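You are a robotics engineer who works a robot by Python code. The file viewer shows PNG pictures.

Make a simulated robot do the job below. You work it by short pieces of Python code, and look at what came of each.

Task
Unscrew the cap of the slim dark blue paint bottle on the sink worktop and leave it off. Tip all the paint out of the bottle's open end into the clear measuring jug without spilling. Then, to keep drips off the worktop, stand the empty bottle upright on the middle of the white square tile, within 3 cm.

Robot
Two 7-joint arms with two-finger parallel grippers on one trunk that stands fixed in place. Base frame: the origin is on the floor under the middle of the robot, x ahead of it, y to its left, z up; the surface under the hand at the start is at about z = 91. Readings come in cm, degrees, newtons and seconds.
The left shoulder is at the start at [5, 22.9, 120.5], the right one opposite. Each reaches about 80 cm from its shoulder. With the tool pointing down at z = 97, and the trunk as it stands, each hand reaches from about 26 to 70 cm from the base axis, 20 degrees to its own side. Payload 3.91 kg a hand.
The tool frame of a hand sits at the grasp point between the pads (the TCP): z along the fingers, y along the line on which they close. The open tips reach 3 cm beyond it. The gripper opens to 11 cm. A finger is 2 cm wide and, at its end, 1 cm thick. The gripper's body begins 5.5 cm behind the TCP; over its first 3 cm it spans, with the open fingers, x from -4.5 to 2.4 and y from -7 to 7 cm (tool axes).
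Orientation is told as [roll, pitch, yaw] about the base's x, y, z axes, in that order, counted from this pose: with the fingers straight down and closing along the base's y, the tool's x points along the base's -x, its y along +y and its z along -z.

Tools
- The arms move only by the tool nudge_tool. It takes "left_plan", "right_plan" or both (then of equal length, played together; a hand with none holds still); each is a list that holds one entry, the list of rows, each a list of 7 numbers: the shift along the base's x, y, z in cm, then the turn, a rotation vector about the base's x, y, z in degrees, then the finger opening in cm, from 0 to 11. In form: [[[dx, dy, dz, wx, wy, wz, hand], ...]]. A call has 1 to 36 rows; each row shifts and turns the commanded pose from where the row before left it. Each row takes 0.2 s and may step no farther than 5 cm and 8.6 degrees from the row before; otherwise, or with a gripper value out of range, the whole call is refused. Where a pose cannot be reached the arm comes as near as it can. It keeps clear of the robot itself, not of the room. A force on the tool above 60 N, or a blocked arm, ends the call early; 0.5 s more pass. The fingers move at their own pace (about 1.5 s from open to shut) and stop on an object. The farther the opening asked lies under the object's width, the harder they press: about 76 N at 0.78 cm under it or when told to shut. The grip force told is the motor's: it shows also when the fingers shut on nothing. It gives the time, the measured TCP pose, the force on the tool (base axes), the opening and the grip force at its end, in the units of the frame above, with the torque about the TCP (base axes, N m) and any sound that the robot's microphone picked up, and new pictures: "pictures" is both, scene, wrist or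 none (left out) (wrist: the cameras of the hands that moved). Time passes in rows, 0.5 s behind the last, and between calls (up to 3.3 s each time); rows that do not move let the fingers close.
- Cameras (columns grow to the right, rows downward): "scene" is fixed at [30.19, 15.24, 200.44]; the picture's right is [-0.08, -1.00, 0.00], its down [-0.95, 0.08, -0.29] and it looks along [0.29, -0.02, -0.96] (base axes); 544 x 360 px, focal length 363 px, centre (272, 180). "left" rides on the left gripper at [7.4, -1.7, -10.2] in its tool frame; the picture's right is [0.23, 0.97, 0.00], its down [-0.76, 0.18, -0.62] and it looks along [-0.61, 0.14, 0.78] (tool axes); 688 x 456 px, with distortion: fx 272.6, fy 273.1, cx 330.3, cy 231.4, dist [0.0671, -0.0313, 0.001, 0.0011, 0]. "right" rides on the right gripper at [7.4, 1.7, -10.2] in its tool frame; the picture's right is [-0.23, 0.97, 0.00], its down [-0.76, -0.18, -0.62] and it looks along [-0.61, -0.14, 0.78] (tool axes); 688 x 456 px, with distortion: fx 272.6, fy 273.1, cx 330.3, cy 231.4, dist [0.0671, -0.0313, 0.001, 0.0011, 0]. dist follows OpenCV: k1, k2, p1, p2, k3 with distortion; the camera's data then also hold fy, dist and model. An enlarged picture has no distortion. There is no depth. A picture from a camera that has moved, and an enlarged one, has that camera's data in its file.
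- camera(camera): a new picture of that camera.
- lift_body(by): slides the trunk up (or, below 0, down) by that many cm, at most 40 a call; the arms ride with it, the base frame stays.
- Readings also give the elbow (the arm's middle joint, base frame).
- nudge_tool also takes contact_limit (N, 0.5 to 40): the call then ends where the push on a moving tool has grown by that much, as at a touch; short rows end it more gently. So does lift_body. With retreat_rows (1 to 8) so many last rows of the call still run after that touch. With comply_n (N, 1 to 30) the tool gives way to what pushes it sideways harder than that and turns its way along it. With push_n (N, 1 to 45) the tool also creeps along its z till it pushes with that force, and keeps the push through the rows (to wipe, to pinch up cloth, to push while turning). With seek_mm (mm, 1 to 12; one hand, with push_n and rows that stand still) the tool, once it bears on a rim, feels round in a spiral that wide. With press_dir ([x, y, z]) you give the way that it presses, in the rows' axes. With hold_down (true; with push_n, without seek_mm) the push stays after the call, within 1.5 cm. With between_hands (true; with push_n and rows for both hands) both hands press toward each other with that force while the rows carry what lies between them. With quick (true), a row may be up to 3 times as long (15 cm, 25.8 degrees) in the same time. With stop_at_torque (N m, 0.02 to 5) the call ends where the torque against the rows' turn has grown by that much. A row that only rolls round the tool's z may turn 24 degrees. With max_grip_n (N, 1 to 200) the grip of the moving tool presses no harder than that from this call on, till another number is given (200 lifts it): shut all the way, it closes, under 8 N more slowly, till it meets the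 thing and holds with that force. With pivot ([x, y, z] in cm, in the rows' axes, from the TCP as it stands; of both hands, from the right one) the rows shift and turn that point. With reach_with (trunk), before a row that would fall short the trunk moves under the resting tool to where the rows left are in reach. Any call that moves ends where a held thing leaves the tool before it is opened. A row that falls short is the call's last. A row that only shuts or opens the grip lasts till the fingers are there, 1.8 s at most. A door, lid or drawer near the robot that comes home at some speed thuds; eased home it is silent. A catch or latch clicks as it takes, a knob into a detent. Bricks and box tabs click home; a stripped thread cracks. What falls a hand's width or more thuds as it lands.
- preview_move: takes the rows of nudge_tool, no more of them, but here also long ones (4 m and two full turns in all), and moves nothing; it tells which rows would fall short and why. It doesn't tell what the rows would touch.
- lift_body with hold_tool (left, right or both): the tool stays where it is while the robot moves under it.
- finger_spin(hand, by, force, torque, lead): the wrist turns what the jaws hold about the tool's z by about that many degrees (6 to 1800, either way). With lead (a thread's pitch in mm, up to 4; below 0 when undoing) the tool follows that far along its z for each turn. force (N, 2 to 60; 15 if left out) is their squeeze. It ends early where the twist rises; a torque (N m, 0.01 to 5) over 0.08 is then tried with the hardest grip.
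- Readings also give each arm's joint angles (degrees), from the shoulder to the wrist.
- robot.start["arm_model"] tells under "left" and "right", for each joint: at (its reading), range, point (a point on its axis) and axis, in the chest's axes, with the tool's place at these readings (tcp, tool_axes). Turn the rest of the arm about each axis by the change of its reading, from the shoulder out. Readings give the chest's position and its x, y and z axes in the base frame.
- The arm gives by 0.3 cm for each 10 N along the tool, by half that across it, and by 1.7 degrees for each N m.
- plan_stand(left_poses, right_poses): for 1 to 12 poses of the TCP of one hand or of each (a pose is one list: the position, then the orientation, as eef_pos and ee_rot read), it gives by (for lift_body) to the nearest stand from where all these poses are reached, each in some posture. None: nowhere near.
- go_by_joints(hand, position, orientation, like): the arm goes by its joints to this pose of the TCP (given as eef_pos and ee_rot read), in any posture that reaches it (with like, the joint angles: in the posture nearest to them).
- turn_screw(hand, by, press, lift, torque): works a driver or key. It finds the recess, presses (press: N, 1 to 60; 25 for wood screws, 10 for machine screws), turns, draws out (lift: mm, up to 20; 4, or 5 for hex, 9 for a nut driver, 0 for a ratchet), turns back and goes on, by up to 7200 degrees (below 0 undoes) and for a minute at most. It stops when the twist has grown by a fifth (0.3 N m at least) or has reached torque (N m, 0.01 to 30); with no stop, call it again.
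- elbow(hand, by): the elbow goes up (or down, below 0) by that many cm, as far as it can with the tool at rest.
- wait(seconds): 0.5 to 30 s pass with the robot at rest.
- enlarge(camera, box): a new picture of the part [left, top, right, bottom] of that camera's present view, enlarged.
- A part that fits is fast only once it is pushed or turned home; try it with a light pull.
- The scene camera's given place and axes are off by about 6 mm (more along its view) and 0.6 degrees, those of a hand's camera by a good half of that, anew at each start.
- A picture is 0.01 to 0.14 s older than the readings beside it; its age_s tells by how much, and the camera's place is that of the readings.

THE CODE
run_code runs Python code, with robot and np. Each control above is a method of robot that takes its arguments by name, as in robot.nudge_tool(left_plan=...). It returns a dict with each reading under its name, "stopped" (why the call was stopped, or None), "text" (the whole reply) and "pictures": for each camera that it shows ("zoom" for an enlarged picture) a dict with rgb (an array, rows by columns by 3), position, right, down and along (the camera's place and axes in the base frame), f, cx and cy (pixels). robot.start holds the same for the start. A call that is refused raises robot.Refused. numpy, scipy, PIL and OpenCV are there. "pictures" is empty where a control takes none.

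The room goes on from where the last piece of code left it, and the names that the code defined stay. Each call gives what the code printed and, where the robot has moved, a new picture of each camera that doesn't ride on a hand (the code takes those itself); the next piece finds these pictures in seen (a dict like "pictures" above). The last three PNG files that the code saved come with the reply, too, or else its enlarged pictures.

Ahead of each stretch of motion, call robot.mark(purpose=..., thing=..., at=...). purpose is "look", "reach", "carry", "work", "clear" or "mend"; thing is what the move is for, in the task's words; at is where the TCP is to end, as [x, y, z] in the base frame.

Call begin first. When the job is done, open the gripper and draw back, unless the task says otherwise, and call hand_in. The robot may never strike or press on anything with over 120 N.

Request:
begin()

```text
The code runs in /workdir/runs/start0.
t: 0.0
left_eef_pos: [28.89, 20.0, 136.24]
left_ee_rot: [0.0, 0.1, 0.0]
left_contact_force: [0.3, -0.3, -0.1]
left_wrist_torque: [0.0, 0.01, 0.02]
left_gripper_width: 11.0
left_gripper_force: 0.0
left_joint angles: [-5.0, 143.0, 49.4, 100.2, -28.1, 104.5, -133.4]
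left_elbow: [8.53, 40.25, 145.76]
right_eef_pos: [40.78, -8.2, 130.66]
right_ee_rot: [0.0, -0.1, -0.1]
right_contact_force: [0.2, -1.2, 0.7]
right_wrist_torque: [0.0, 0.01, 0.01]
right_gripper_width: 10.98
right_gripper_force: 0.0
right_joint angles: [120.9, 22.2, -78.0, 82.7, -61.9, 115.2, -109.9]
right_elbow: [30.06, -32.76, 136.06]
trunk travel left (down, up): [-42.5, 7.8]
chest position: [-0.03, -0.09, 120.44]
chest axes: [[1.0, -0.0004, 0.0], [0.0004, 1.0, 0.0], [0.0, 0.0, 1.0]]
at 0 s; pictures: scene
```

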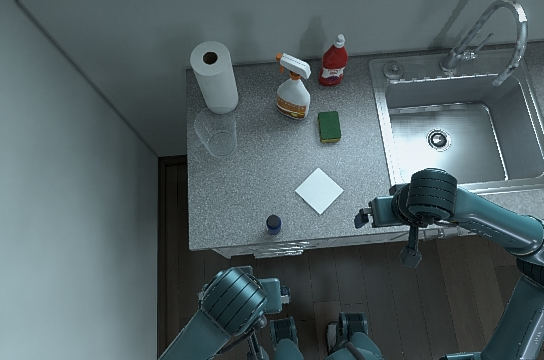

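```python
import json
from PIL import Image
print(robot.start.keys())
print(json.dumps(robot.start['arm_model'],default=str))
s=robot.start['pictures']['scene']
print({k:v for k,v in s.items() if k!='rgb'})
z1=robot.enlarge(camera='scene',box=[180,90,360,260])
z2=robot.enlarge(camera='scene',box=[240,195,310,255])
z3=robot.enlarge(camera='scene',box=[180,90,260,170])
print(z1['text'])
print({k:v for k,v in z1['pictures']['zoom'].items() if k!='rgb'}, z1['pictures']['zoom']['rgb'].shape)
```

```text
dict_keys(['stopped', 'text', 't', 'left_eef_pos', 'left_ee_rot', 'left_contact_force', 'left_wrist_torque', 'left_gripper_width', 'left_gripper_force', 'left_joint angles', 'left_elbow', 'right_eef_pos', 'right_ee_rot', 'right_contact_force', 'right_wrist_torque', 'right_gripper_width', 'right_gripper_force', 'right_joint angles', 'right_elbow', 'trunk travel left (down, up)', 'chest position', 'chest axes', 'pictures', 'arm_model'])
{"left": {"at": [-5.03, 143.0, 49.42, 100.22, -28.09, 104.52, -133.37], "range": [[-66.0, 170.0], [-23.0, 147.0], [-147.0, 147.0], [2.0, 144.0], [-164.0, 164.0], [-115.0, 115.0], [-172.0, 172.0]], "point": [[5.0, 16.46, 0.0], [5.0, 22.9, 0.0], [5.65, 28.5, 7.4], [8.55, 40.34, 25.46], [15.31, 34.56, 29.57], [28.87, 20.2, 34.69], [28.87, 20.2, 29.19]], "axis": [[0.0, -1.0, 0.0], [0.9962, 0.0, -0.0876], [-0.07, -0.6018, -0.7955], [0.7222, 0.5196, -0.4566], [-0.6648, 0.7037, -0.2508], [0.7271, 0.6865, -0.0009], [0.0006, 0.0006, 1.0]], "slides": [false, false, false, false, false, false, false], "tcp": [28.86, 20.19, 15.69], "tool_axes": [[-1.0, 0.0002, 0.0006], [0.0002, 1.0, -0.0006], [-0.0006, -0.0006, -1.0]]}, "right": {"at": [120.93, 22.18, -78.0, 82.73, -61.94, 115.16, -109.91], "range": [[-66.0, 170.0], [-23.0, 147.0], [-147.0, 147.0], [2.0, 144.0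], [-164.0, 164.0], [-115.0, 115.0], [-172.0, 172.0]], "point": [[5.0, -16.46, 0.0], [5.0, -22.9, 0.0], [12.39, -26.41, 4.43], [30.05, -32.79, 15.49], [34.53, -25.6, 20.42], [40.83, -8.25, 29.1], [40.83, -8.24, 23.6]], "axis": [[0.0, -1.0, 0.0], [0.5139, 0.0, -0.8578], [0.7944, -0.3775, 0.4759], [-0.57, -0.1925, 0.7988], [0.3087, 0.8508, 0.4253], [-0.9401, 0.341, 0.0002], [-0.0002, 0.0002, -1.0]], "slides": [false, false, false, false, false, false, false], "tcp": [40.83, -8.24, 10.1], "tool_axes": [[-1.0, 0.0005, 0.0002], [0.0005, 1.0, 0.0002], [-0.0002, 0.0002, -1.0]]}}
{'position': array([ 30.19,  15.24, 200.44]), 'right': array([-0.0828, -0.9966,  0.    ]), 'down': array([-0.9549,  0.0794, -0.2863]), 'along': array([ 0.2853, -0.0237, -0.9582]), 'f': 362.6, 'cx': 272.0, 'cy': 180.0, 'age_s': 0.08}
2.12 times; it has an f, cx and cy of its own
{'position': array([ 30.19,  15.24, 200.44]), 'right': array([-0.0828, -0.9966,  0.    ]), 'down': array([-0.9549,  0.0794, -0.2863]), 'along': array([ 0.2853, -0.0237, -0.9582]), 'f': 767.8, 'cx': 276.2, 'cy': 190.6, 'age_s': 0.08} (360, 544, 3)
at 0 s; pictures: 002_zoom.png, 003_zoom.png, 004_zoom.png
```

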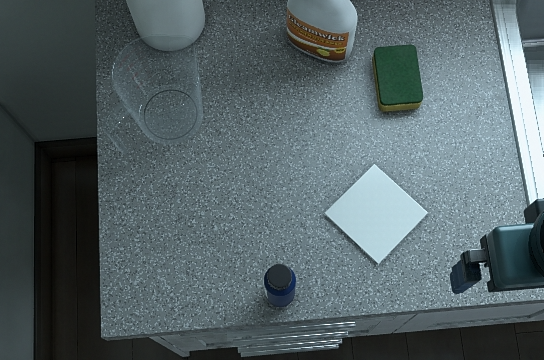

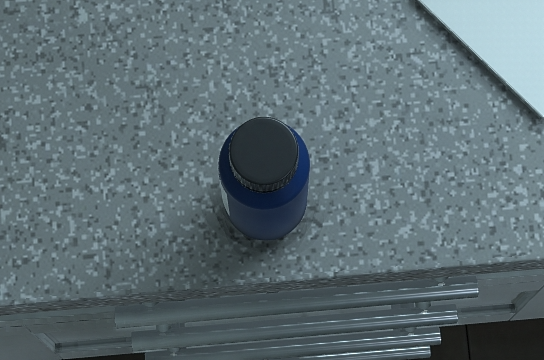

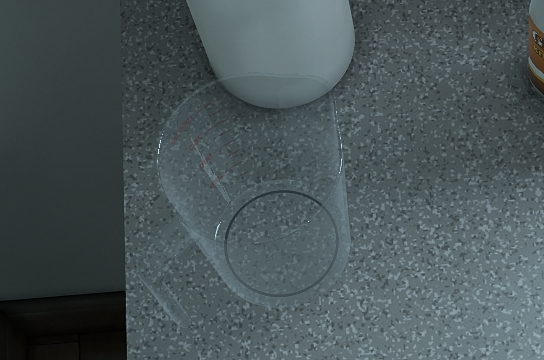

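```python
L0=robot.camera(camera='left');R0=robot.camera(camera='right')
for n,r in (('left',L0),('right',R0)):
    p=r['pictures'][n]
    print({k:v for k,v in p.items() if k!='rgb'})
    Image.fromarray(p['rgb']).resize((1376,912),Image.LANCZOS).save(n+'0.png')
Image.fromarray(s['rgb']).resize((1632,1080),Image.LANCZOS).save('s0.png')
```

```text
{'position': array([ 21.44,  18.52, 146.39]), 'right': array([-0.2259,  0.9742, -0.001 ]), 'down': array([0.7618, 0.1773, 0.6231]), 'along': array([ 0.6072,  0.14  , -0.7821]), 'f': 272.6, 'cx': 330.3, 'cy': 231.4, 'fy': 273.1, 'dist': array([ 0.0671, -0.0313,  0.001 ,  0.0011,  0.    ]), 'model': 'radial', 'age_s': 0.081}
{'position': array([ 33.44,  -6.56, 140.73]), 'right': array([ 2.278e-01,  9.737e-01, -8.000e-04]), 'down': array([ 0.7621, -0.1779,  0.6225]), 'along': array([ 0.606 , -0.1425, -0.7826]), 'f': 272.6, 'cx': 330.3, 'cy': 231.4, 'fy': 273.1, 'dist': array([ 0.0671, -0.0313,  0.001 ,  0.0011,  0.    ]), 'model': 'radial', 'age_s': 0.079}
at 0 s; pictures: left0.png, right0.png, s0.png
```

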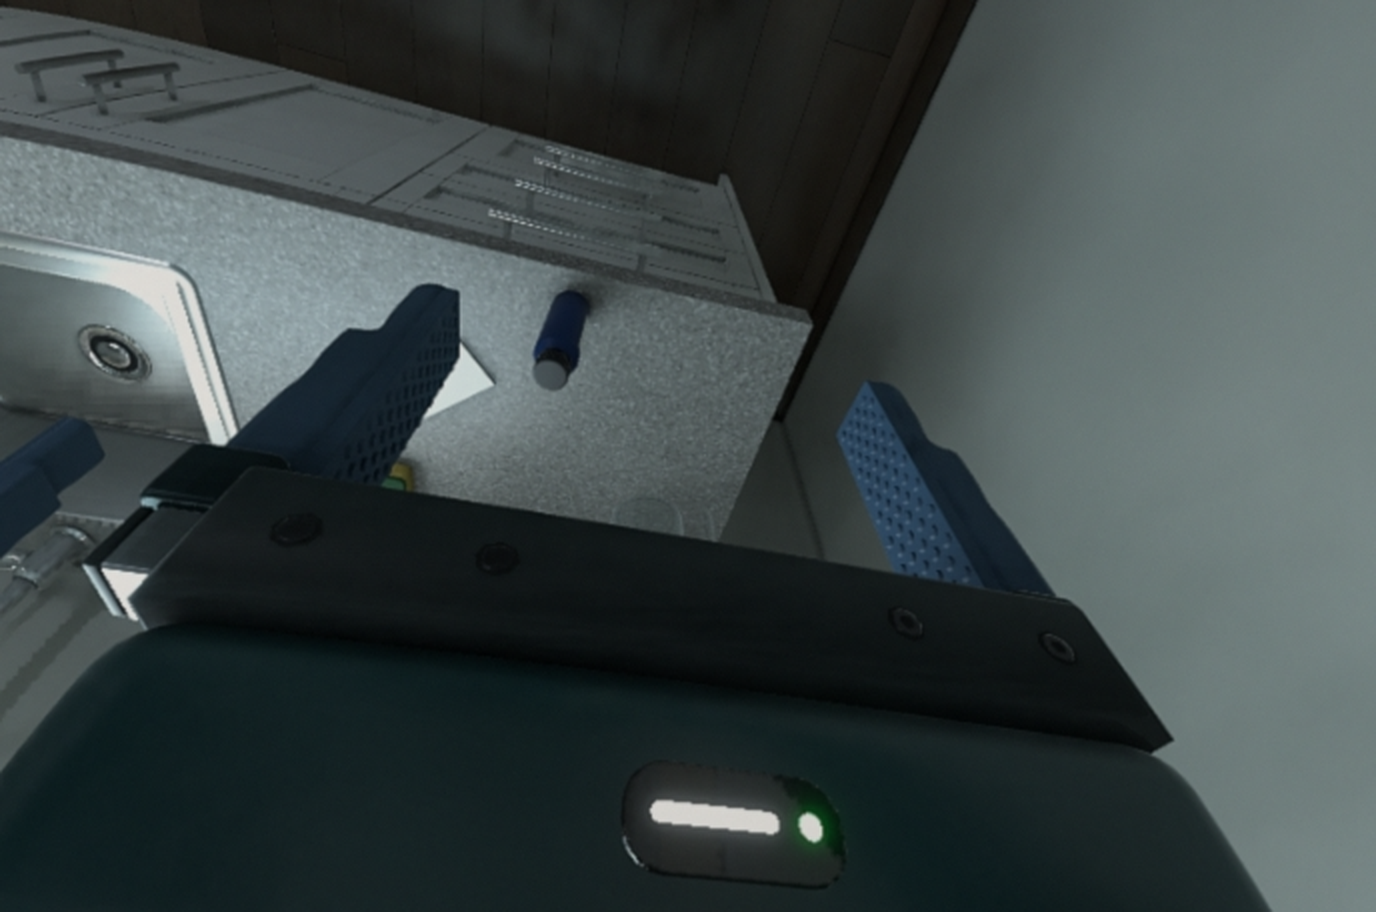

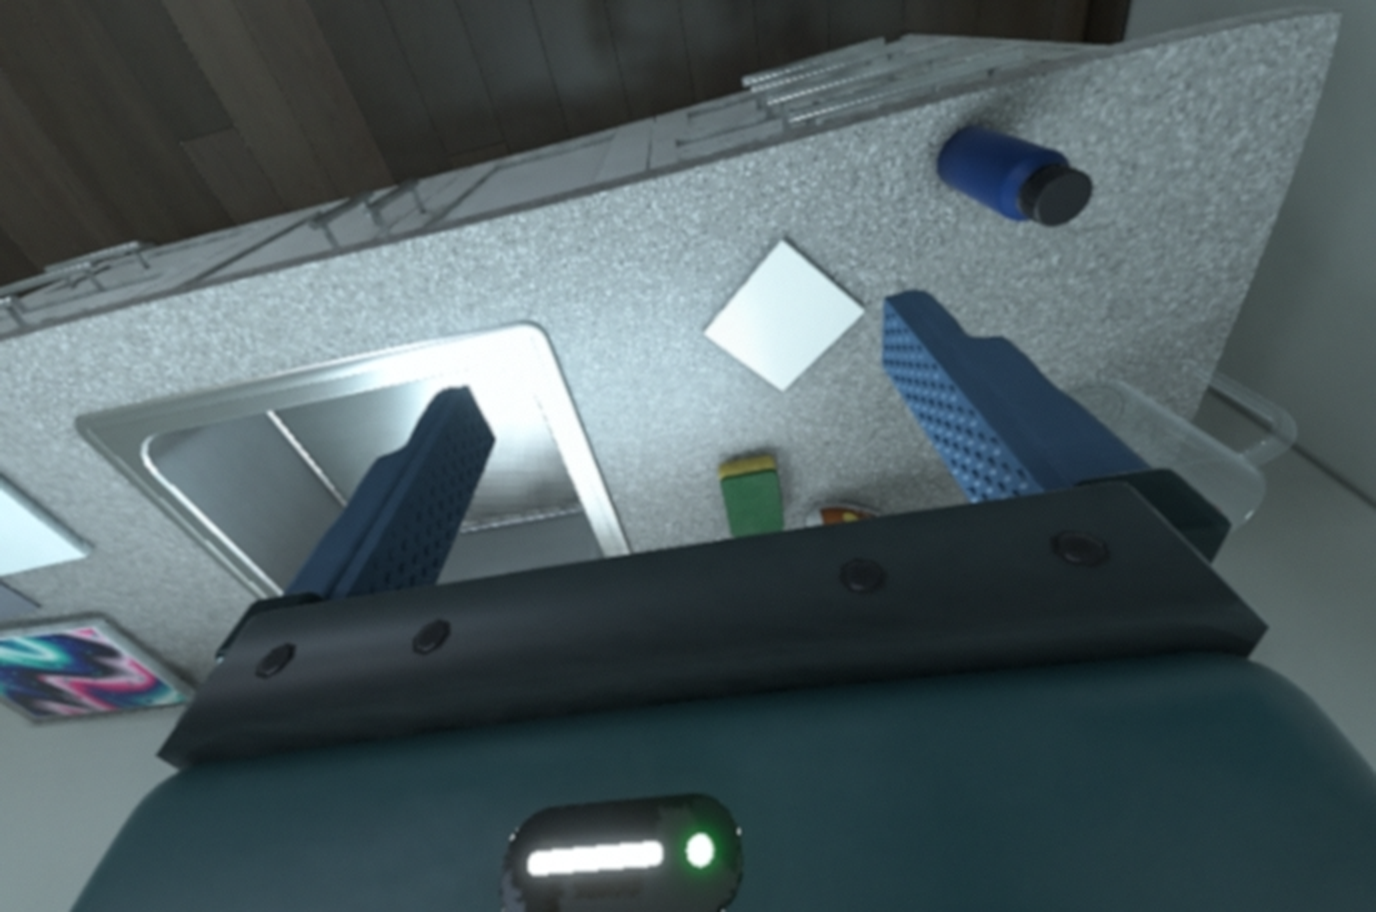

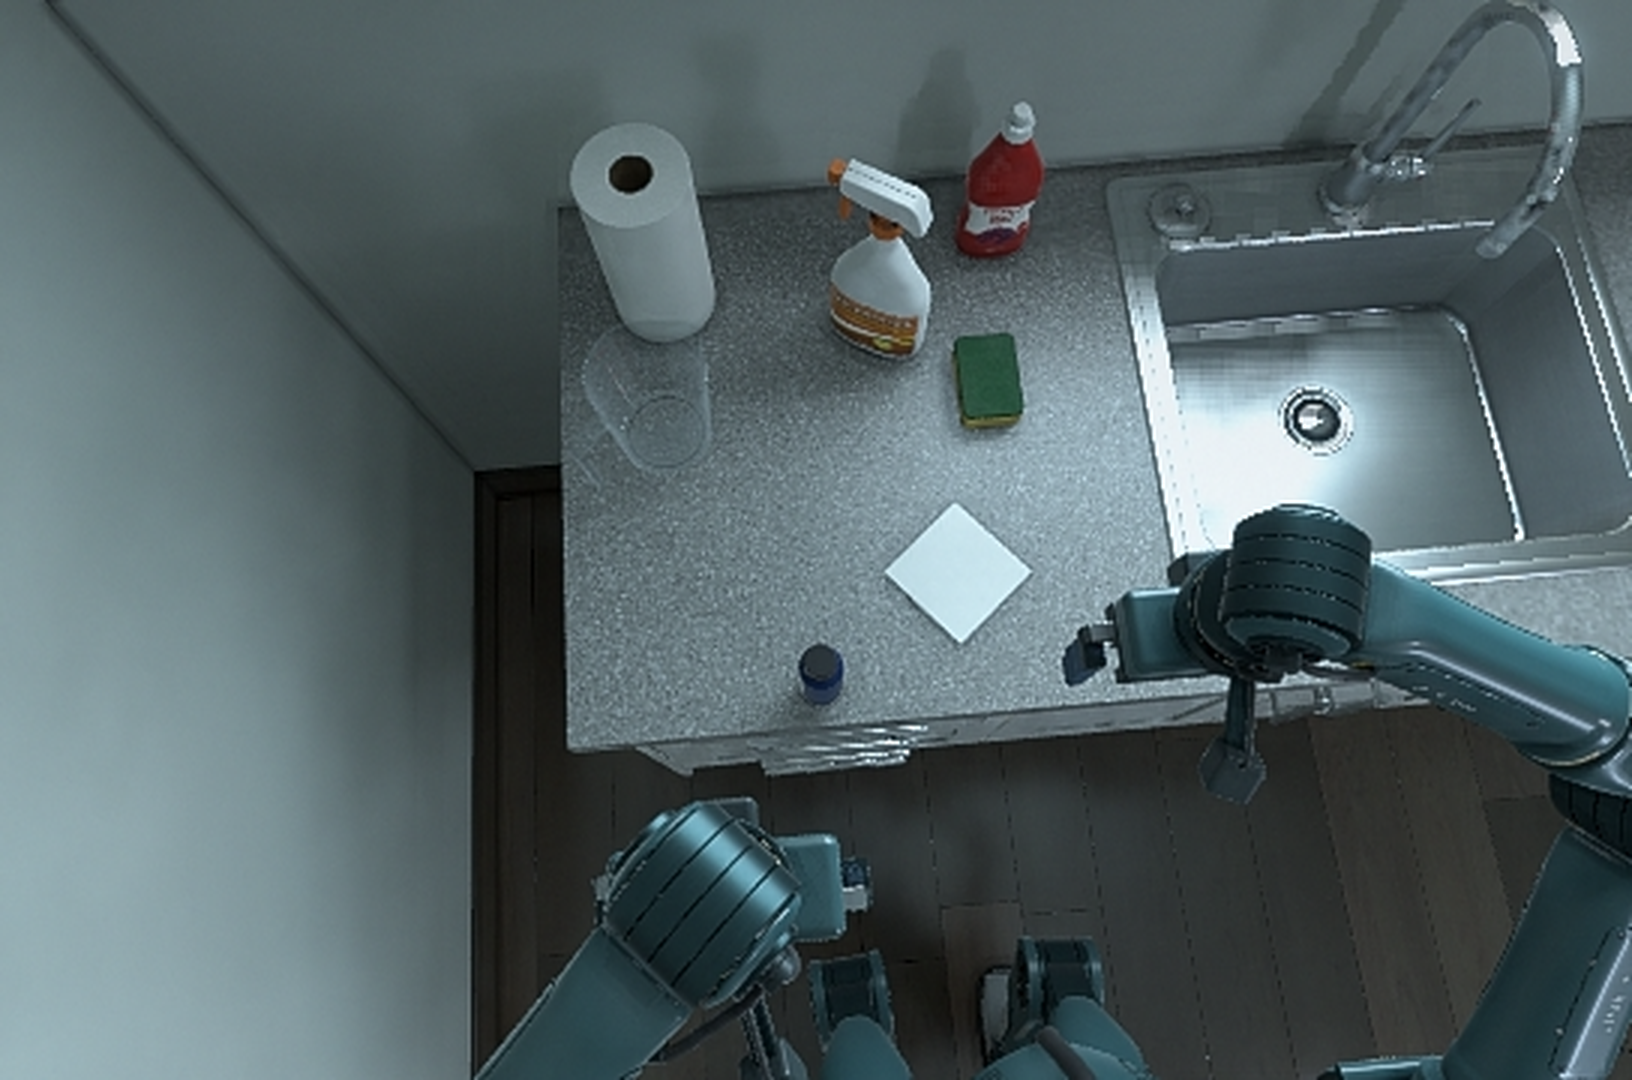

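```python
import cv2
from scipy.spatial.transform import Rotation as Rot
def P(r,n=None):
    ps=r['pictures']; return ps[n] if n else list(ps.values())[0]
def ray(p,u,v):
    if 'dist' in p:
        K=np.array([[p['f'],0,p['cx']],[0,p['fy'],p['cy']],[0,0,1]])
        x,y=cv2.undistortPoints(np.array([[[u,v]]],float),K,np.array(p['dist'],float))[0,0]
    else:
        x=(u-p['cx'])/p['f'];y=(v-p['cy'])/p.get('fy',p['f'])
    d=x*p['right']+y*p['down']+p['along']
    return np.array(p['position'],float),d/np.linalg.norm(d)
def onz(p,u,v,z):
    o,d=ray(p,u,v); return o+d*(z-o[2])/d[2]
def proj(p,X):
    X=np.atleast_2d(X)-p['position']
    c=np.stack([X@p['right'],X@p['down'],X@p['along']],1)
    if 'dist' in p:
        K=np.array([[p['f'],0,p['cx']],[0,p['fy'],p['cy']],[0,0,1]])
        return cv2.projectPoints(c,np.zeros(3),np.zeros(3),K,np.array(p['dist'],float))[0][:,0]
    return np.stack([c[:,0]/c[:,2]*p['f']+p['cx'],c[:,1]/c[:,2]*p.get('fy',p['f'])+p['cy']],1)
def tri(*obs):
    A=np.zeros((3,3));b=np.zeros(3);rs=[]
    for p,u,v in obs:
        o,d=ray(p,u,v);M=np.eye(3)-np.outer(d,d);A+=M;b+=M@o;rs.append((o,M))
    X=np.linalg.solve(A,b)
    return X,[float(np.linalg.norm(M@(X-o))) for o,M in rs]
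def save(p,name,k=2,gain=1.0):
    a=np.clip(p['rgb'].astype(float)*gain,0,255).astype(np.uint8)
    Image.fromarray(a).resize((a.shape[1]*k,a.shape[0]*k),Image.LANCZOS).save(name)
zl=P(robot.enlarge(camera='left',box=[225,130,345,210]))
zr=P(robot.enlarge(camera='right',box=[445,45,565,125]))
zs=P(z2)
for p in (zl,zr,zs): print({k:v for k,v in p.items() if k!='rgb'},p['rgb'].shape)
save(zl,'a.png',2,1.4);save(zr,'b.png',2,1.2);save(zs,'c.png',2,1.4)
```

```text
{'position': array([ 21.44,  18.52, 146.39]), 'right': array([-0.2259,  0.9742, -0.001 ]), 'down': array([0.7618, 0.1773, 0.6231]), 'along': array([ 0.6072,  0.14  , -0.7821]), 'f': 1556.4, 'cx': 600.1, 'cy': 573.2, 'age_s': 0.081} (452, 688, 3)
{'position': array([ 33.44,  -6.56, 140.73]), 'right': array([ 2.278e-01,  9.737e-01, -8.000e-04]), 'down': array([ 0.7621, -0.1779,  0.6225]), 'along': array([ 0.606 , -0.1425, -0.7826]), 'f': 1577.2, 'cx': -633.4, 'cy': 1047.3, 'age_s': 0.079} (452, 688, 3)
{'position': array([ 30.19,  15.24, 200.44]), 'right': array([-0.0828, -0.9966,  0.    ]), 'down': array([-0.9549,  0.0794, -0.2863]), 'along': array([ 0.2853, -0.0237, -0.9582]), 'f': 2175.4, 'cx': 254.0, 'cy': -90.0, 'age_s': 0.08} (360, 544, 3)
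at 0 s; pictures: a.png, b.png, c.png
```

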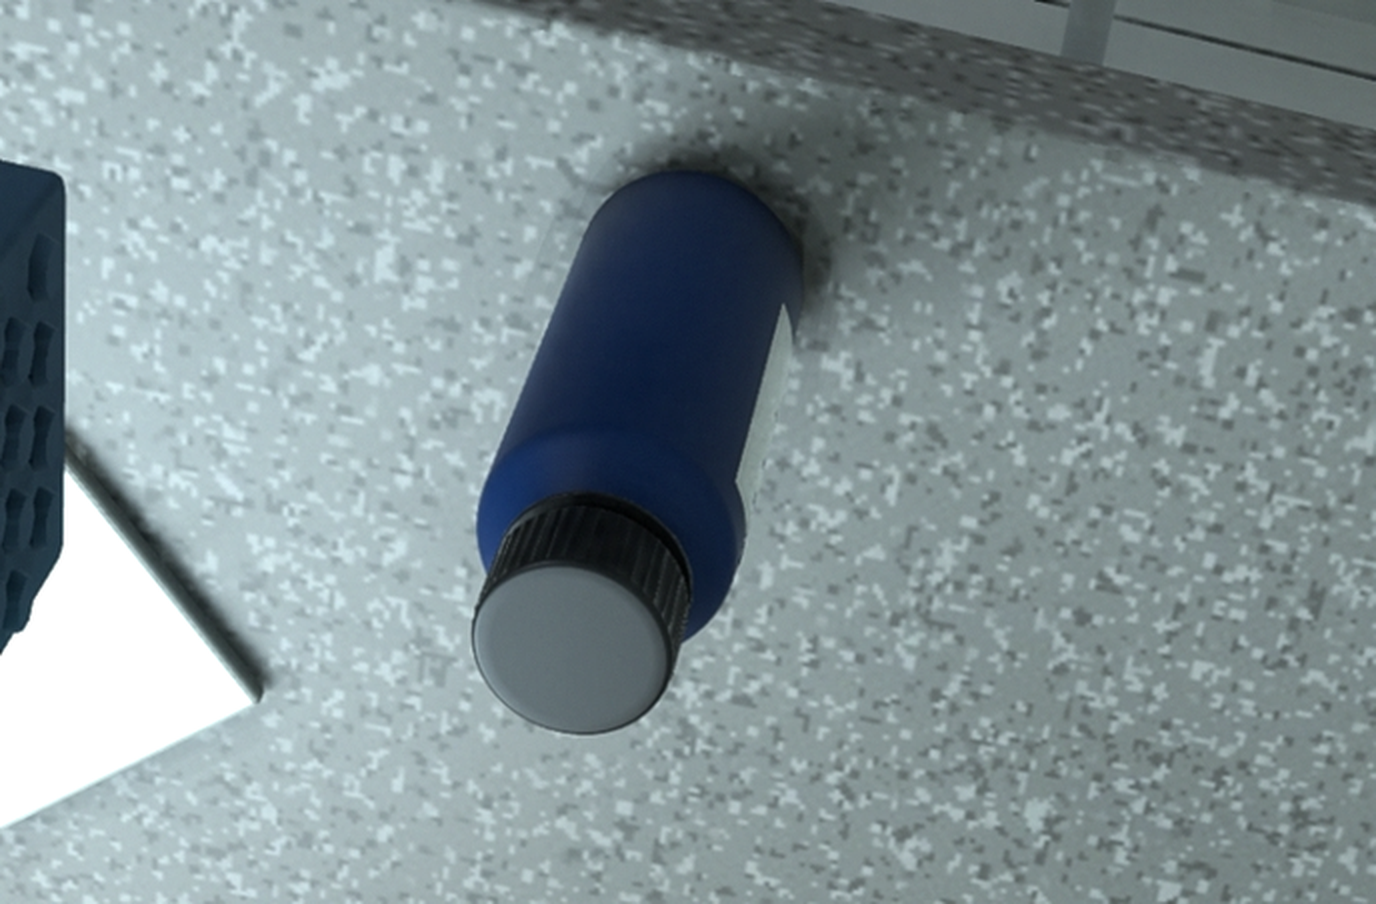

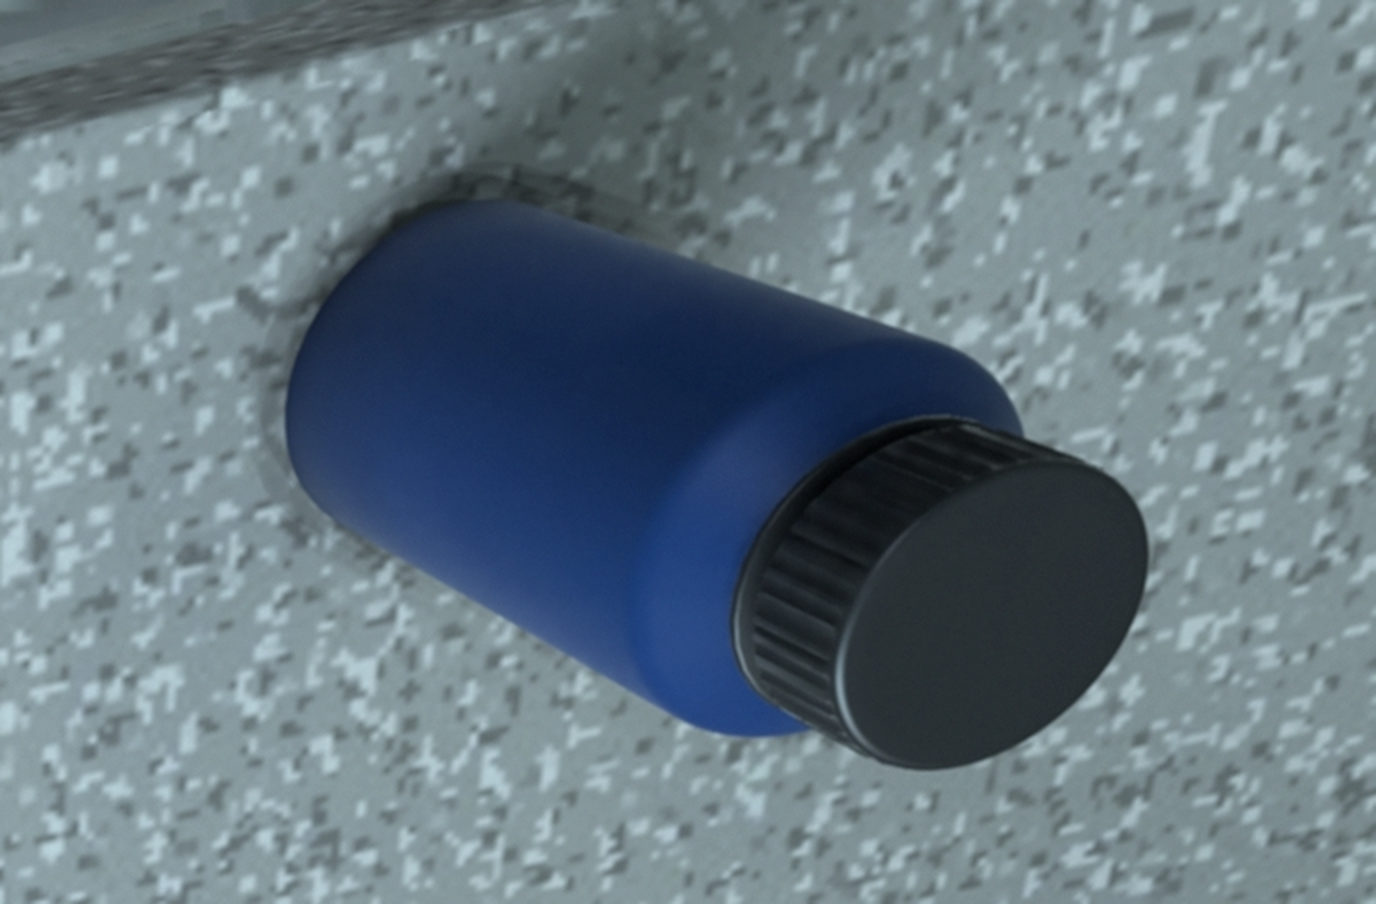

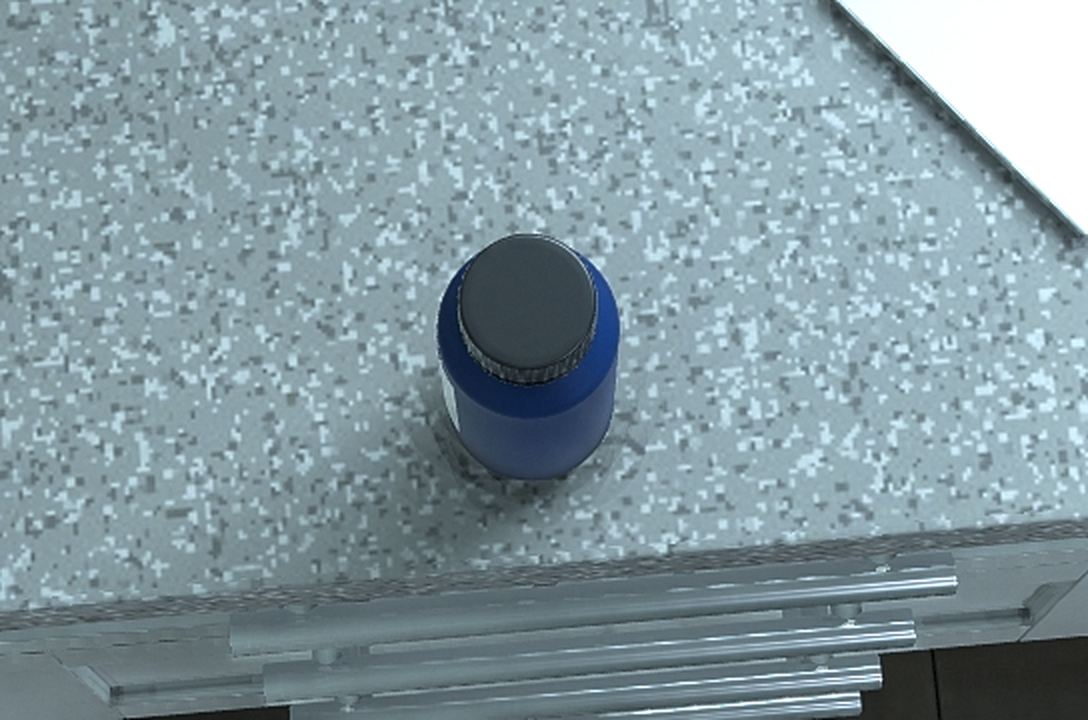

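```python
L=P(L0);R=P(R0)
h=lambda u,v,k=2:((u+0.5)/k-0.5,(v+0.5)/k-0.5)
cap=[(zl,*h(573,647)),(zr,*h(993,612)),(zs,*h(528,301))]
print('cap',tri(*cap),tri(*cap[:2]),tri(cap[0],cap[2]),tri(*cap[1:]))
tl=[(zl,*h(259,700)),(R,*h(863,312)),(s,*h(885,571,3))]
print('tile left corner',tri(*tl),tri(*tl[:2]))
for a,b in (((783,240),(960,641)),((705,333),(1031,571)),((784,390),(954,503))):
    print('tile',tri((R,*h(*a)),(s,*h(*b,3))))
print('corner',tri((L,*h(811,322)),(R,*h(1338,17)),(s,*h(568,748,3))))
zt=P(robot.enlarge(camera='scene',box=[285,160,355,220]))
zj=P(robot.enlarge(camera='scene',box=[180,100,250,166]))
zjr=P(robot.enlarge(camera='right',box=[520,170,670,280]))
save(zt,'a.png',2,1.0);save(zj,'b.png',3,1.8);save(zjr,'c.png',2,1.3)
```

```text
cap (array([ 46.99284289,  14.12656139, 105.02077939]), [0.6911135307814085, 0.4365815688289537, 0.8999121484633816]) (array([ 46.82683414,  14.58752037, 104.79379878]), [0.32991605637672805, 0.3299160563767217]) (array([ 48.15680262,  13.76809158, 101.81934415]), [0.46857387375307885, 0.4685738737530749]) (array([ 46.80096323,  13.52401957, 106.75962275]), [0.38739880654561276, 0.3873988065456289])
tile left corner (array([58.58872345,  6.59393332, 90.45518059]), [0.7268680560381338, 0.6468525882030175, 1.002609422526853]) (array([58.23581633,  7.04646955, 90.57557057]), [0.45607127366275957, 0.45607127366276173])
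tile (array([49.72330659, -0.34857022, 94.23439624]), [0.6585606230582088, 0.6585606230582038])
tile (array([56.48658847, -8.22931505, 93.58387208]), [0.7649760376098887, 0.7649760376098884])
tile (array([64.68183159, -1.49818167, 92.8566167 ]), [0.6612665346382176, 0.6612665346382126])
corner (array([42.94140895, 39.39797254, 91.2516596 ]), [0.9868489338442279, 0.5722419342311912, 0.6695244921828077])
at 0 s; pictures: a.png, b.png, c.png
```

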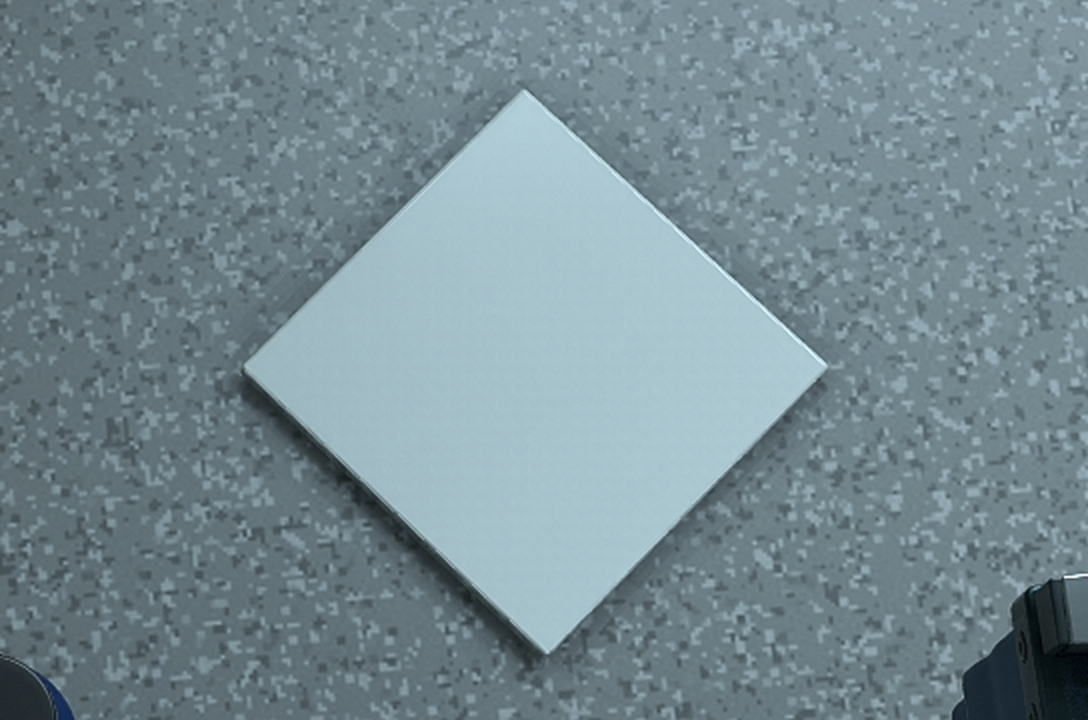

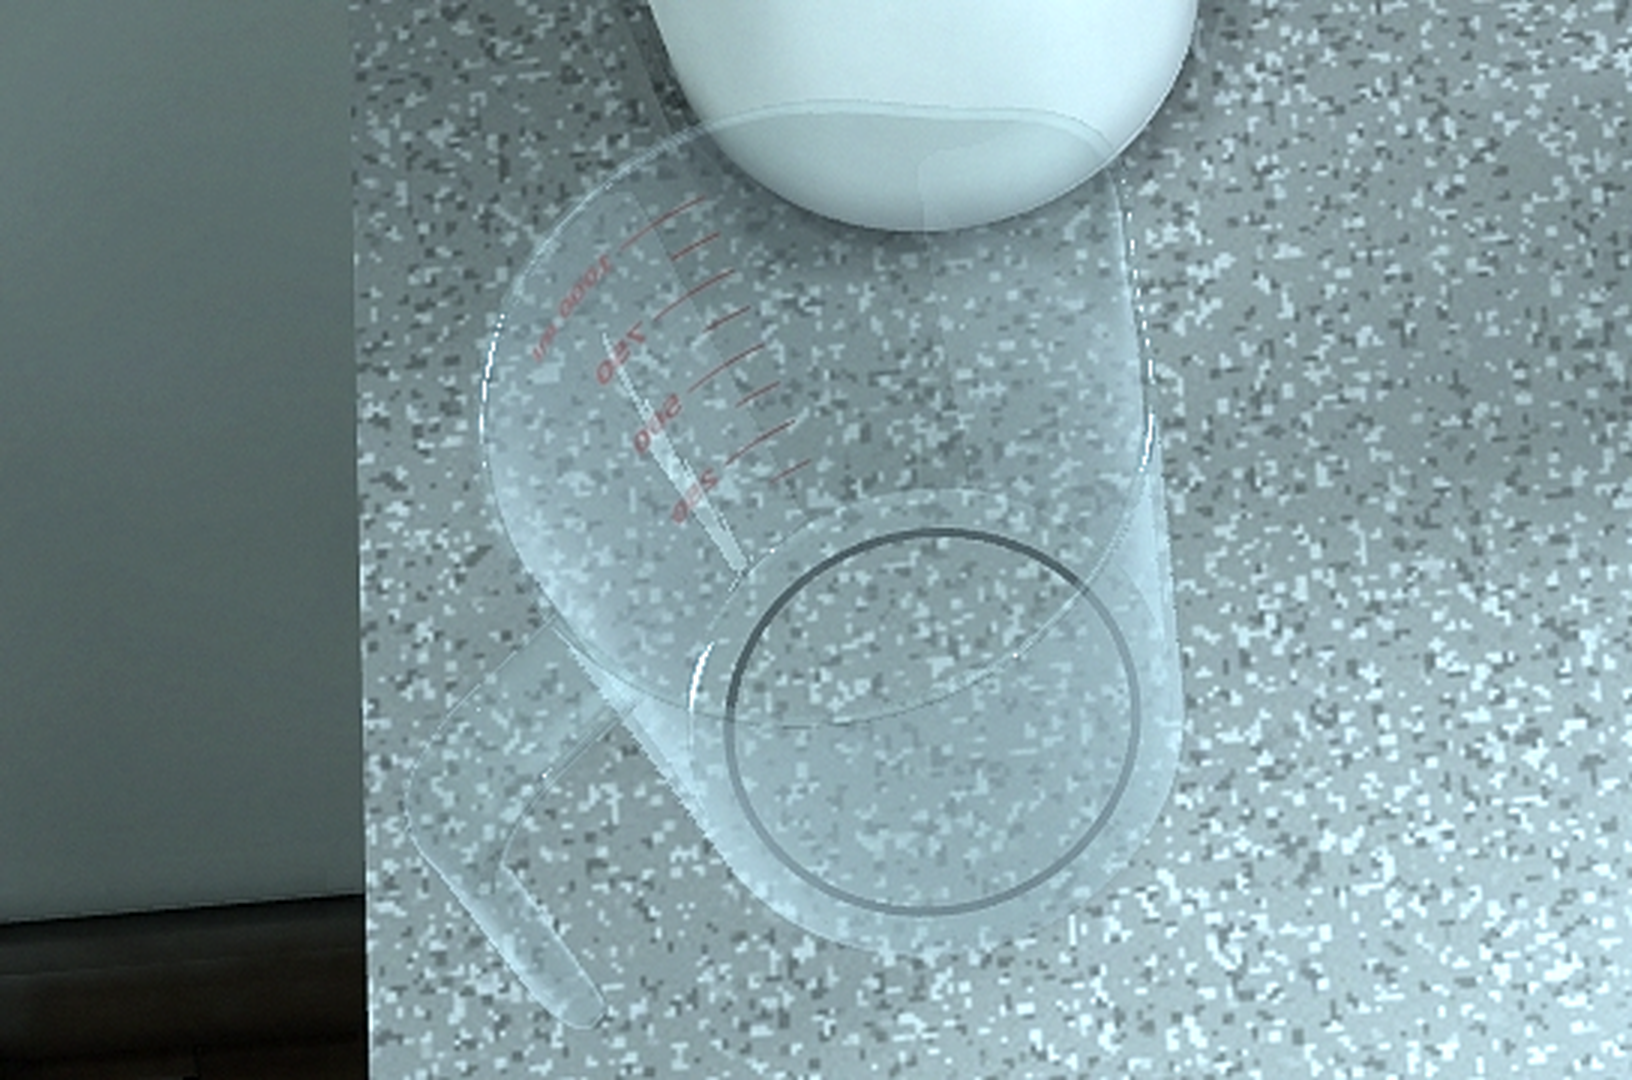

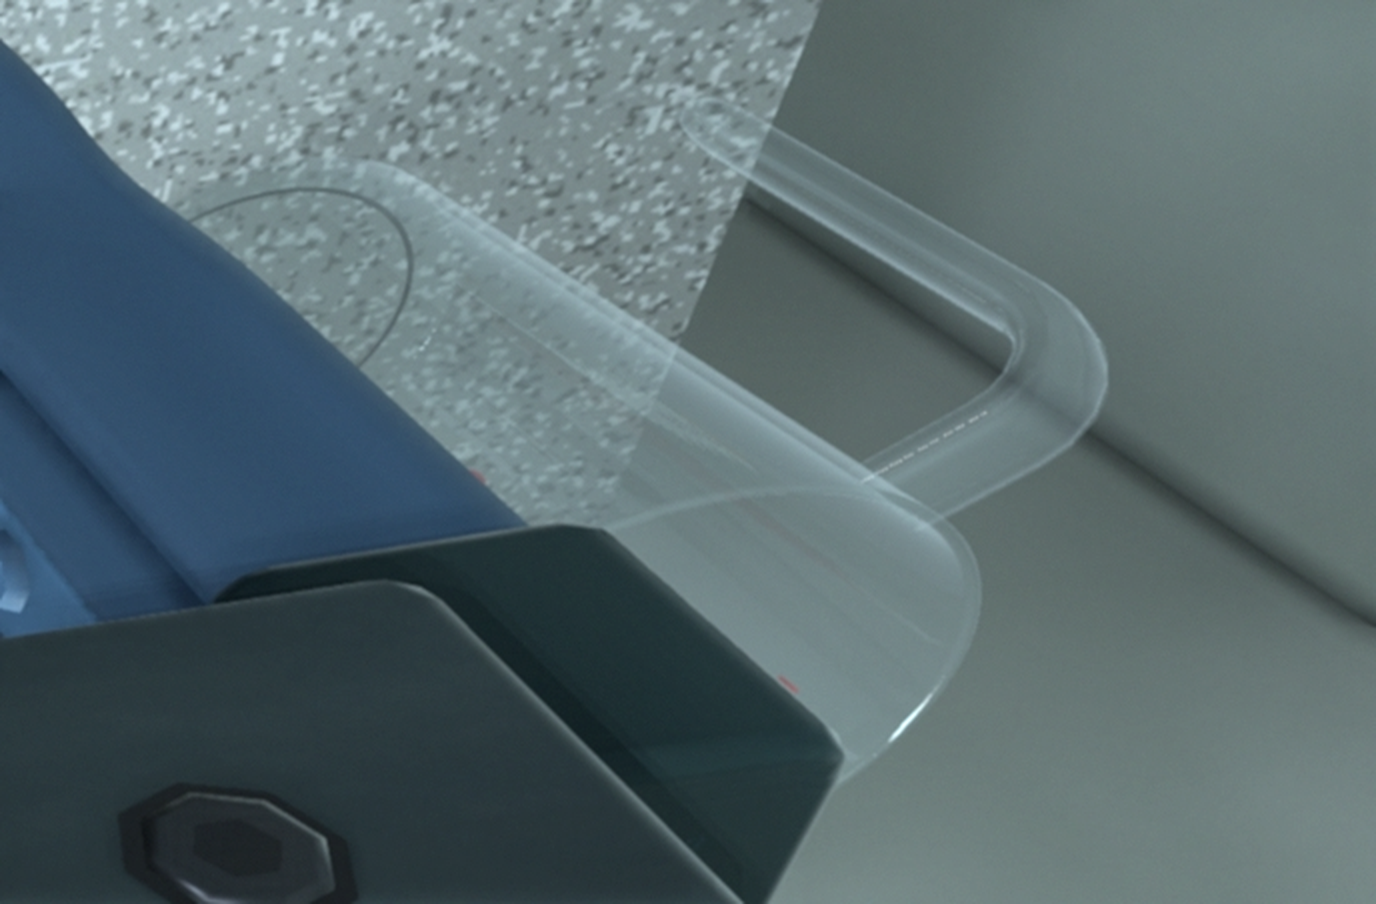

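```python
from scipy.optimize import least_squares
from scipy import ndimage as ndi
def tiles(cam,boxes):
    out=[]
    for b in boxes:
        p=P(robot.enlarge(camera=cam,box=list(b)));p['cam']=cam;out.append(p)
    return out
ST=tiles('scene',[(x,y,x+90,y+60) for x in (185,245,305) for y in (100,150,195)])
LT0=tiles('left',[(0,60,160,166),(100,90,260,196),(220,120,340,200),(290,140,410,220),(220,180,380,286)])
RT0=tiles('right',[(100,80,260,186),(240,60,400,166),(260,150,420,256),(360,40,520,146),(500,0,660,106),(480,90,640,196)])
for p in (zl,L):p['cam']='left'
for p in (zr,R,zjr):p['cam']='right'
for p in (s,zs,zt,zj):p['cam']='scene'
RES=0.06
X0,X1,Y0,Y1=38,92,-45,45
gx,gy=np.meshgrid(np.arange(X0,X1,RES),np.arange(Y0,Y1,RES),indexing='ij')
def ortho(p,z=91):
    pts=np.stack([gx.ravel(),gy.ravel(),np.full(gx.size,z)],1)
    uv=proj(p,pts).astype(np.float32).reshape(gx.shape+(2,))
    front=((pts-p['position'])@p['along']>1).reshape(gx.shape)
    g=cv2.cvtColor(p['rgb'],cv2.COLOR_RGB2GRAY).astype(np.float32)
    im=cv2.remap(g,uv[...,0],uv[...,1],cv2.INTER_LINEAR)
    m=front&(uv[...,0]>1)&(uv[...,0]<g.shape[1]-2)&(uv[...,1]>1)&(uv[...,1]<g.shape[0]-2)
    im=ndi.gaussian_filter(im,1.2)-ndi.gaussian_filter(im,7)
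    return im*m,m
def match(pa,pb,oa,ob,z=91,w=30,sr=45,step=50,th=0.6):
    (a,ma),(b,mb)=oa,ob;out=[]
    for i in range(w+sr,a.shape[0]-w-sr,step):
        for j in range(w+sr,a.shape[1]-w-sr,step):
            if not ma[i-w:i+w+1,j-w:j+w+1].all() or not mb[i-w:i+w+1,j-w:j+w+1].all():continue
            t=a[i-w:i+w+1,j-w:j+w+1]
            if t.std()<2: continue
            r=cv2.matchTemplate(b[i-w-sr:i+w+sr+1,j-w-sr:j+w+sr+1],t,cv2.TM_CCOEFF_NORMED)
            k,l=np.unravel_index(r.argmax(),r.shape)
            if r.max()<th or min(k,l)<1 or max(k,l)>2*sr-1:continue
            r2=r.copy();r2[max(0,k-5):k+6,max(0,l-5):l+6]=0
            if r2.max()>0.6*r.max():continue
            dk=0.5*(r[k-1,l]-r[k+1,l])/(r[k-1,l]-2*r[k,l]+r[k+1,l]);dl=0.5*(r[k,l-1]-r[k,l+1])/(r[k,l-1]-2*r[k,l]+r[k,l+1])
            A=np.array([gx[i,j],gy[i,j],z]);B=A+RES*np.array([k+dk-sr,l+dl-sr,0])
            out.append((pa,proj(pa,A)[0],pb,proj(pb,B)[0],A,B))
    return out
for p in ST+LT0+RT0:p['o']=ortho(p)
M=[]
for A,B in ((ST,LT0),(ST,RT0),(LT0,RT0)):
    m=[x for a in A for b in B for x in match(a,b,a['o'],b['o'])]
    d=np.array([x[5]-x[4] for x in m]);print(len(m),np.median(d,0),d.std(0));M+=m
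```

```text
164 [-1.33806586  1.20548424  0.        ] [0.19047625 0.16401137 0.        ]
137 [-0.364737    1.43576649  0.        ] [0.18493369 0.06316911 0.        ]
109 [0.96860904 0.17445921 0.        ] [0.12815587 0.27907814 0.        ]
at 0 s; pictures: 029_zoom.png, 030_zoom.png, 031_zoom.png
```

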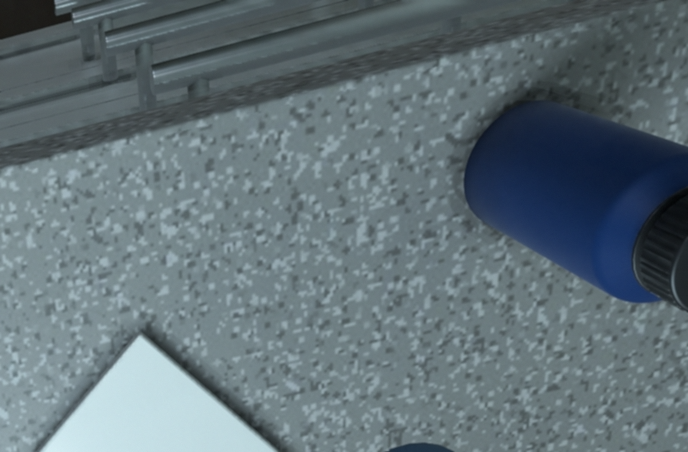

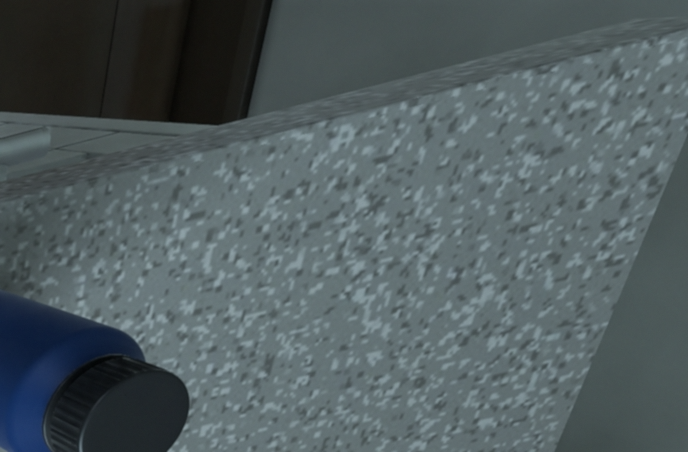

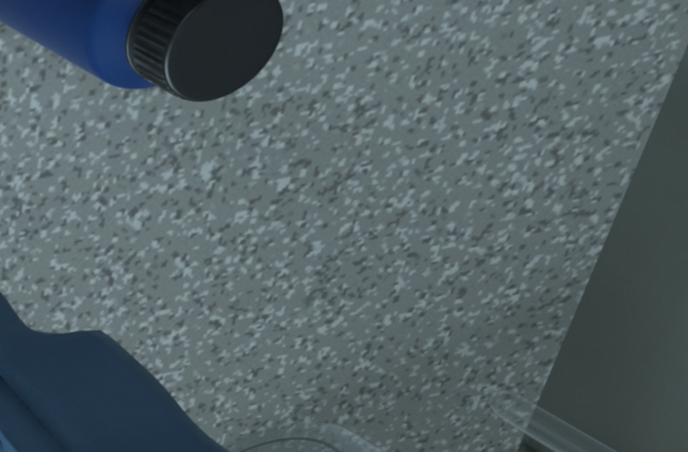

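```python
CI={'scene':0,'left':1,'right':2}
def corr(p,x=None):
    x=XC if x is None else x
    i=CI[p['cam']];d=x[6*i:6*i+6]
    B=np.stack([p['right'],p['down'],p['along']],1).astype(float)
    U,_,Vt=np.linalg.svd(B);B=U@Vt
    pos=p['position']+B@d[:3];B=B@Rot.from_rotvec(np.radians(d[3:])).as_matrix()
    if 'view' in p and p['view'] in VI:
        e=x[19+6*VI[p['view']]:25+6*VI[p['view']]]
        if len(e)==6:
            pos=pos+e[:3];B=Rot.from_rotvec(np.radians(e[3:])).as_matrix()@B
    q={k:v for k,v in p.items()}
    q.update(position=pos,right=B[:,0],down=B[:,1],along=B[:,2]);return q
VI={}
for p in LT0+[zl,L]:p['view']='L0'
for p in RT0+[zr,R,zjr]:p['view']='R0'
VI['L0']=0;VI['R0']=1
def planepts(p,uv,z):
    d=((uv[:,0]-p['cx'])/p['f'])[:,None]*p['right']+((uv[:,1]-p['cy'])/p['f'])[:,None]*p['down']+p['along']
    return p['position']+d*((z-p['position'][2])/d[:,2])[:,None]
def bundle(M,extra=None):
    G={}
    for pa,ua,pb,ub,_,_ in M:G.setdefault((id(pa),id(pb)),[pa,pb,[],[]]);g=G[(id(pa),id(pb))];g[2].append(ua);g[3].append(ub)
    G=[(a,b,np.array(c),np.array(d)) for a,b,c,d in G.values()]
    sig=np.array([.4,.4,.7,.4,.4,.4]+[.22,.22,.3,.22,.22,.22]*2+[.5]+[.05,.05,.05,.08,.08,.08]*len(VI))
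    def f(x,parts=False):
        z=91+x[18]
        r=np.concatenate([(planepts(corr(a,x),c,z)-planepts(corr(b,x),d,z))[:,:2].ravel() for a,b,c,d in G])
        if parts:return r
        rr=r/0.04; rr=np.sign(rr)*np.sqrt(2*(np.sqrt(1+rr**2)-1))
        return np.concatenate([rr,x/sig]+([extra(x)] if extra else []))
    o=least_squares(f,np.zeros(len(sig)))
    r=f(o.x,True);print('rms',r.std(),np.median(abs(r)))
    C=np.linalg.inv(o.jac.T@o.jac)
    return o.x,np.sqrt(np.diag(C))
np.set_printoptions(precision=2,suppress=True,linewidth=160)
XC,sd=bundle(M);print(XC[:18].reshape(3,6),XC[18],XC[19:]);print(sd[:19])
ctri=lambda *o:tri(*[(corr(p),u,v) for p,u,v in o])
print('cap',ctri(*cap))
print('tile',ctri(*tl))
ZT=91+XC[18]
tc=np.array([onz(corr(zt),*h(*uv),ZT+0.6) for uv in ((524,90),(827,367),(547,653),(243,371))]);print(tc,tc.mean(0))
ring=np.array([onz(corr(zj),*h(*uv,3),ZT+0.1) for uv in ((940,531),(1136,715),(925,911),(729,728))]);print(ring,ring.mean(0))
```

```text
rms 0.043392282442890326 0.0029859946635255596
[[-0.04  0.26  0.45 -0.27 -0.48  0.35]
 [-0.02  0.1  -0.05 -0.3  -0.17 -0.17]
 [-0.01 -0.02  0.02  0.2  -0.19 -0.19]] -0.0036629409758377287 [ 0.   -0.    0.   -0.02 -0.05  0.   -0.   -0.   -0.   -0.03  0.03  0.  ]
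[0.21 0.23 0.4  0.1  0.12 0.15 0.17 0.15 0.2  0.08 0.12 0.13 0.17 0.16 0.2  0.09 0.12 0.13 0.36]
cap (array([ 46.86,  14.36, 105.01]), [0.01199480805562452, 0.039486475927907494, 0.0494539284069902])
tile (array([58.17,  6.84, 90.98]), [0.03792272513073908, 0.010366490746617236, 0.03310965995570019])
[[64.65 -1.24 91.6 ]
 [56.52 -8.07 91.6 ]
 [49.76  0.01 91.6 ]
 [57.75  6.87 91.6 ]] [57.17 -0.61 91.6 ]
[[79.56 28.26 91.1 ]
 [75.27 24.59 91.1 ]
 [71.54 28.94 91.1 ]
 [75.72 32.61 91.1 ]] [75.52 28.6  91.1 ]
at 0 s; pictures: none, as the robot has not moved
```

```python
def circ(c,r,z,n=120):
    t=np.linspace(0,2*np.pi,n);return np.stack([c[0]+r*np.cos(t),c[1]+r*np.sin(t),np.full(n,z)],1)
def overlay(p,curves,name,k=2,gain=1.3,cor=True):
    q=corr(p) if cor else p
    a=np.clip(p['rgb'].astype(float)*gain,0,255).astype(np.uint8)
    a=np.array(Image.fromarray(a).resize((a.shape[1]*k,a.shape[0]*k),Image.LANCZOS))
    for c in curves:
        for u,v in (proj(q,c)+0.5)*k-0.5:
            if abs(u)<1e4 and abs(v)<1e4: cv2.circle(a,(int(round(u)),int(round(v))),1,(255,255,0),-1)
    Image.fromarray(a).save(name)
def fitc(obs,x0,fixc=None):
    def f(x):
        c=x[:2] if fixc is None else fixc
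        return [np.linalg.norm(onz(corr(p),u,v,x[3])[:2]-c)-x[2] for p,u,v in obs]
    o=least_squares(f,x0);return o.x,np.std(o.fun)
H=lambda p,pts,k=2:[(p,*h(u,v,k)) for u,v in pts]
print('captop',fitc(H(zl,[(473,635),(583,734),(672,660),(560,562),(500,702),(650,710)])+H(zr,[(1149,555),(930,769),(836,680),(1050,459),(1085,695),(900,535)]),[46.8,14.3,1.6,105]))
print('shoulder',fitc(H(zl,[(477,520),(745,530),(600,422),(700,455),(520,445)])+H(zr,[(630,590),(760,737),(890,337),(700,440),(1020,425)]),[46.8,14.3,2.1,102]))
print('base',fitc(H(zl,[(685,170),(760,200),(803,275),(610,200)])+H(zr,[(285,420),(480,198),(345,280),(305,490)]),[46.8,14.3,2.1,91]))
print('capring',fitc(H(zl,[(580,492),(660,520),(692,590),(515,520)])+H(zr,[(731,630),(930,414),(790,492),(750,685)]),[46.8,14.3,1.7,103]))
rim=H(zj,[(481,430),(500,310),(560,215),(700,125),(510,570),(620,685),(800,726),(950,695),(1085,590),(1152,440)],3)
rimr=H(zjr,[(981,600),(950,520),(830,484),(700,502),(620,524),(945,685),(890,742)])
print('rim',fitc(rim+rimr,[75.5,28.6,6,105]))
print('rim',fitc(rim,[75.5,28.6,6,105],fixc=np.array([75.52,28.6])))
print('roll top',[onz(corr(s),*h(630,174,3),z) for z in (114,117,119)],'roll base',onz(corr(s),*h(668,341,3),91),onz(corr(s),*h(715,295,3),91))
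print('spray',onz(corr(s),*h(880,355,3),91),'sponge',onz(corr(s),*h(990,425,3),91))
print('edge',onz(corr(s),*h(568,748,3),91),onz(corr(s),*h(1060,705,3),91),onz(corr(s),*h(559,208,3),91))
print('wall',onz(corr(s),*h(475,473,3),8),onz(corr(s),*h(475,1000,3),8))
```

```text
captop (array([ 46.88,  14.36,   1.51, 105.03]), np.float64(0.015833232410303134))
shoulder (array([ 46.95,  14.46,   2.11, 101.43]), np.float64(0.03753056151853302))
base (array([46.92, 14.38,  2.08, 91.29]), np.float64(0.02058679015738382))
capring (array([ 46.9 ,  14.37,   1.53, 102.83]), np.float64(0.010171257183559244))
rim (array([ 75.51,  28.62,   5.91, 105.47]), np.float64(0.05478900236461763))
rim (array([  75.5 , -103.99,    5.93,  105.46]), np.float64(0.051392941949186345))
roll top [array([ 91.71,  27.98, 114.  ]), array([ 89.55,  27.54, 117.  ]), array([ 88.12,  27.24, 119.  ])] roll base [86.45 28.   91.  ] [91.64 22.48 91.  ]
spray [82.63  4.86 91.  ] sponge [73.33 -6.07 91.  ]
edge [42.94 40.01 91.  ] [42.89 -9.08 91.  ] [104.44  39.7   91.  ]
wall [105.39  75.18   8.  ] [13.18 74.98  8.  ]
at 0 s; pictures: none, as the robot has not moved
```

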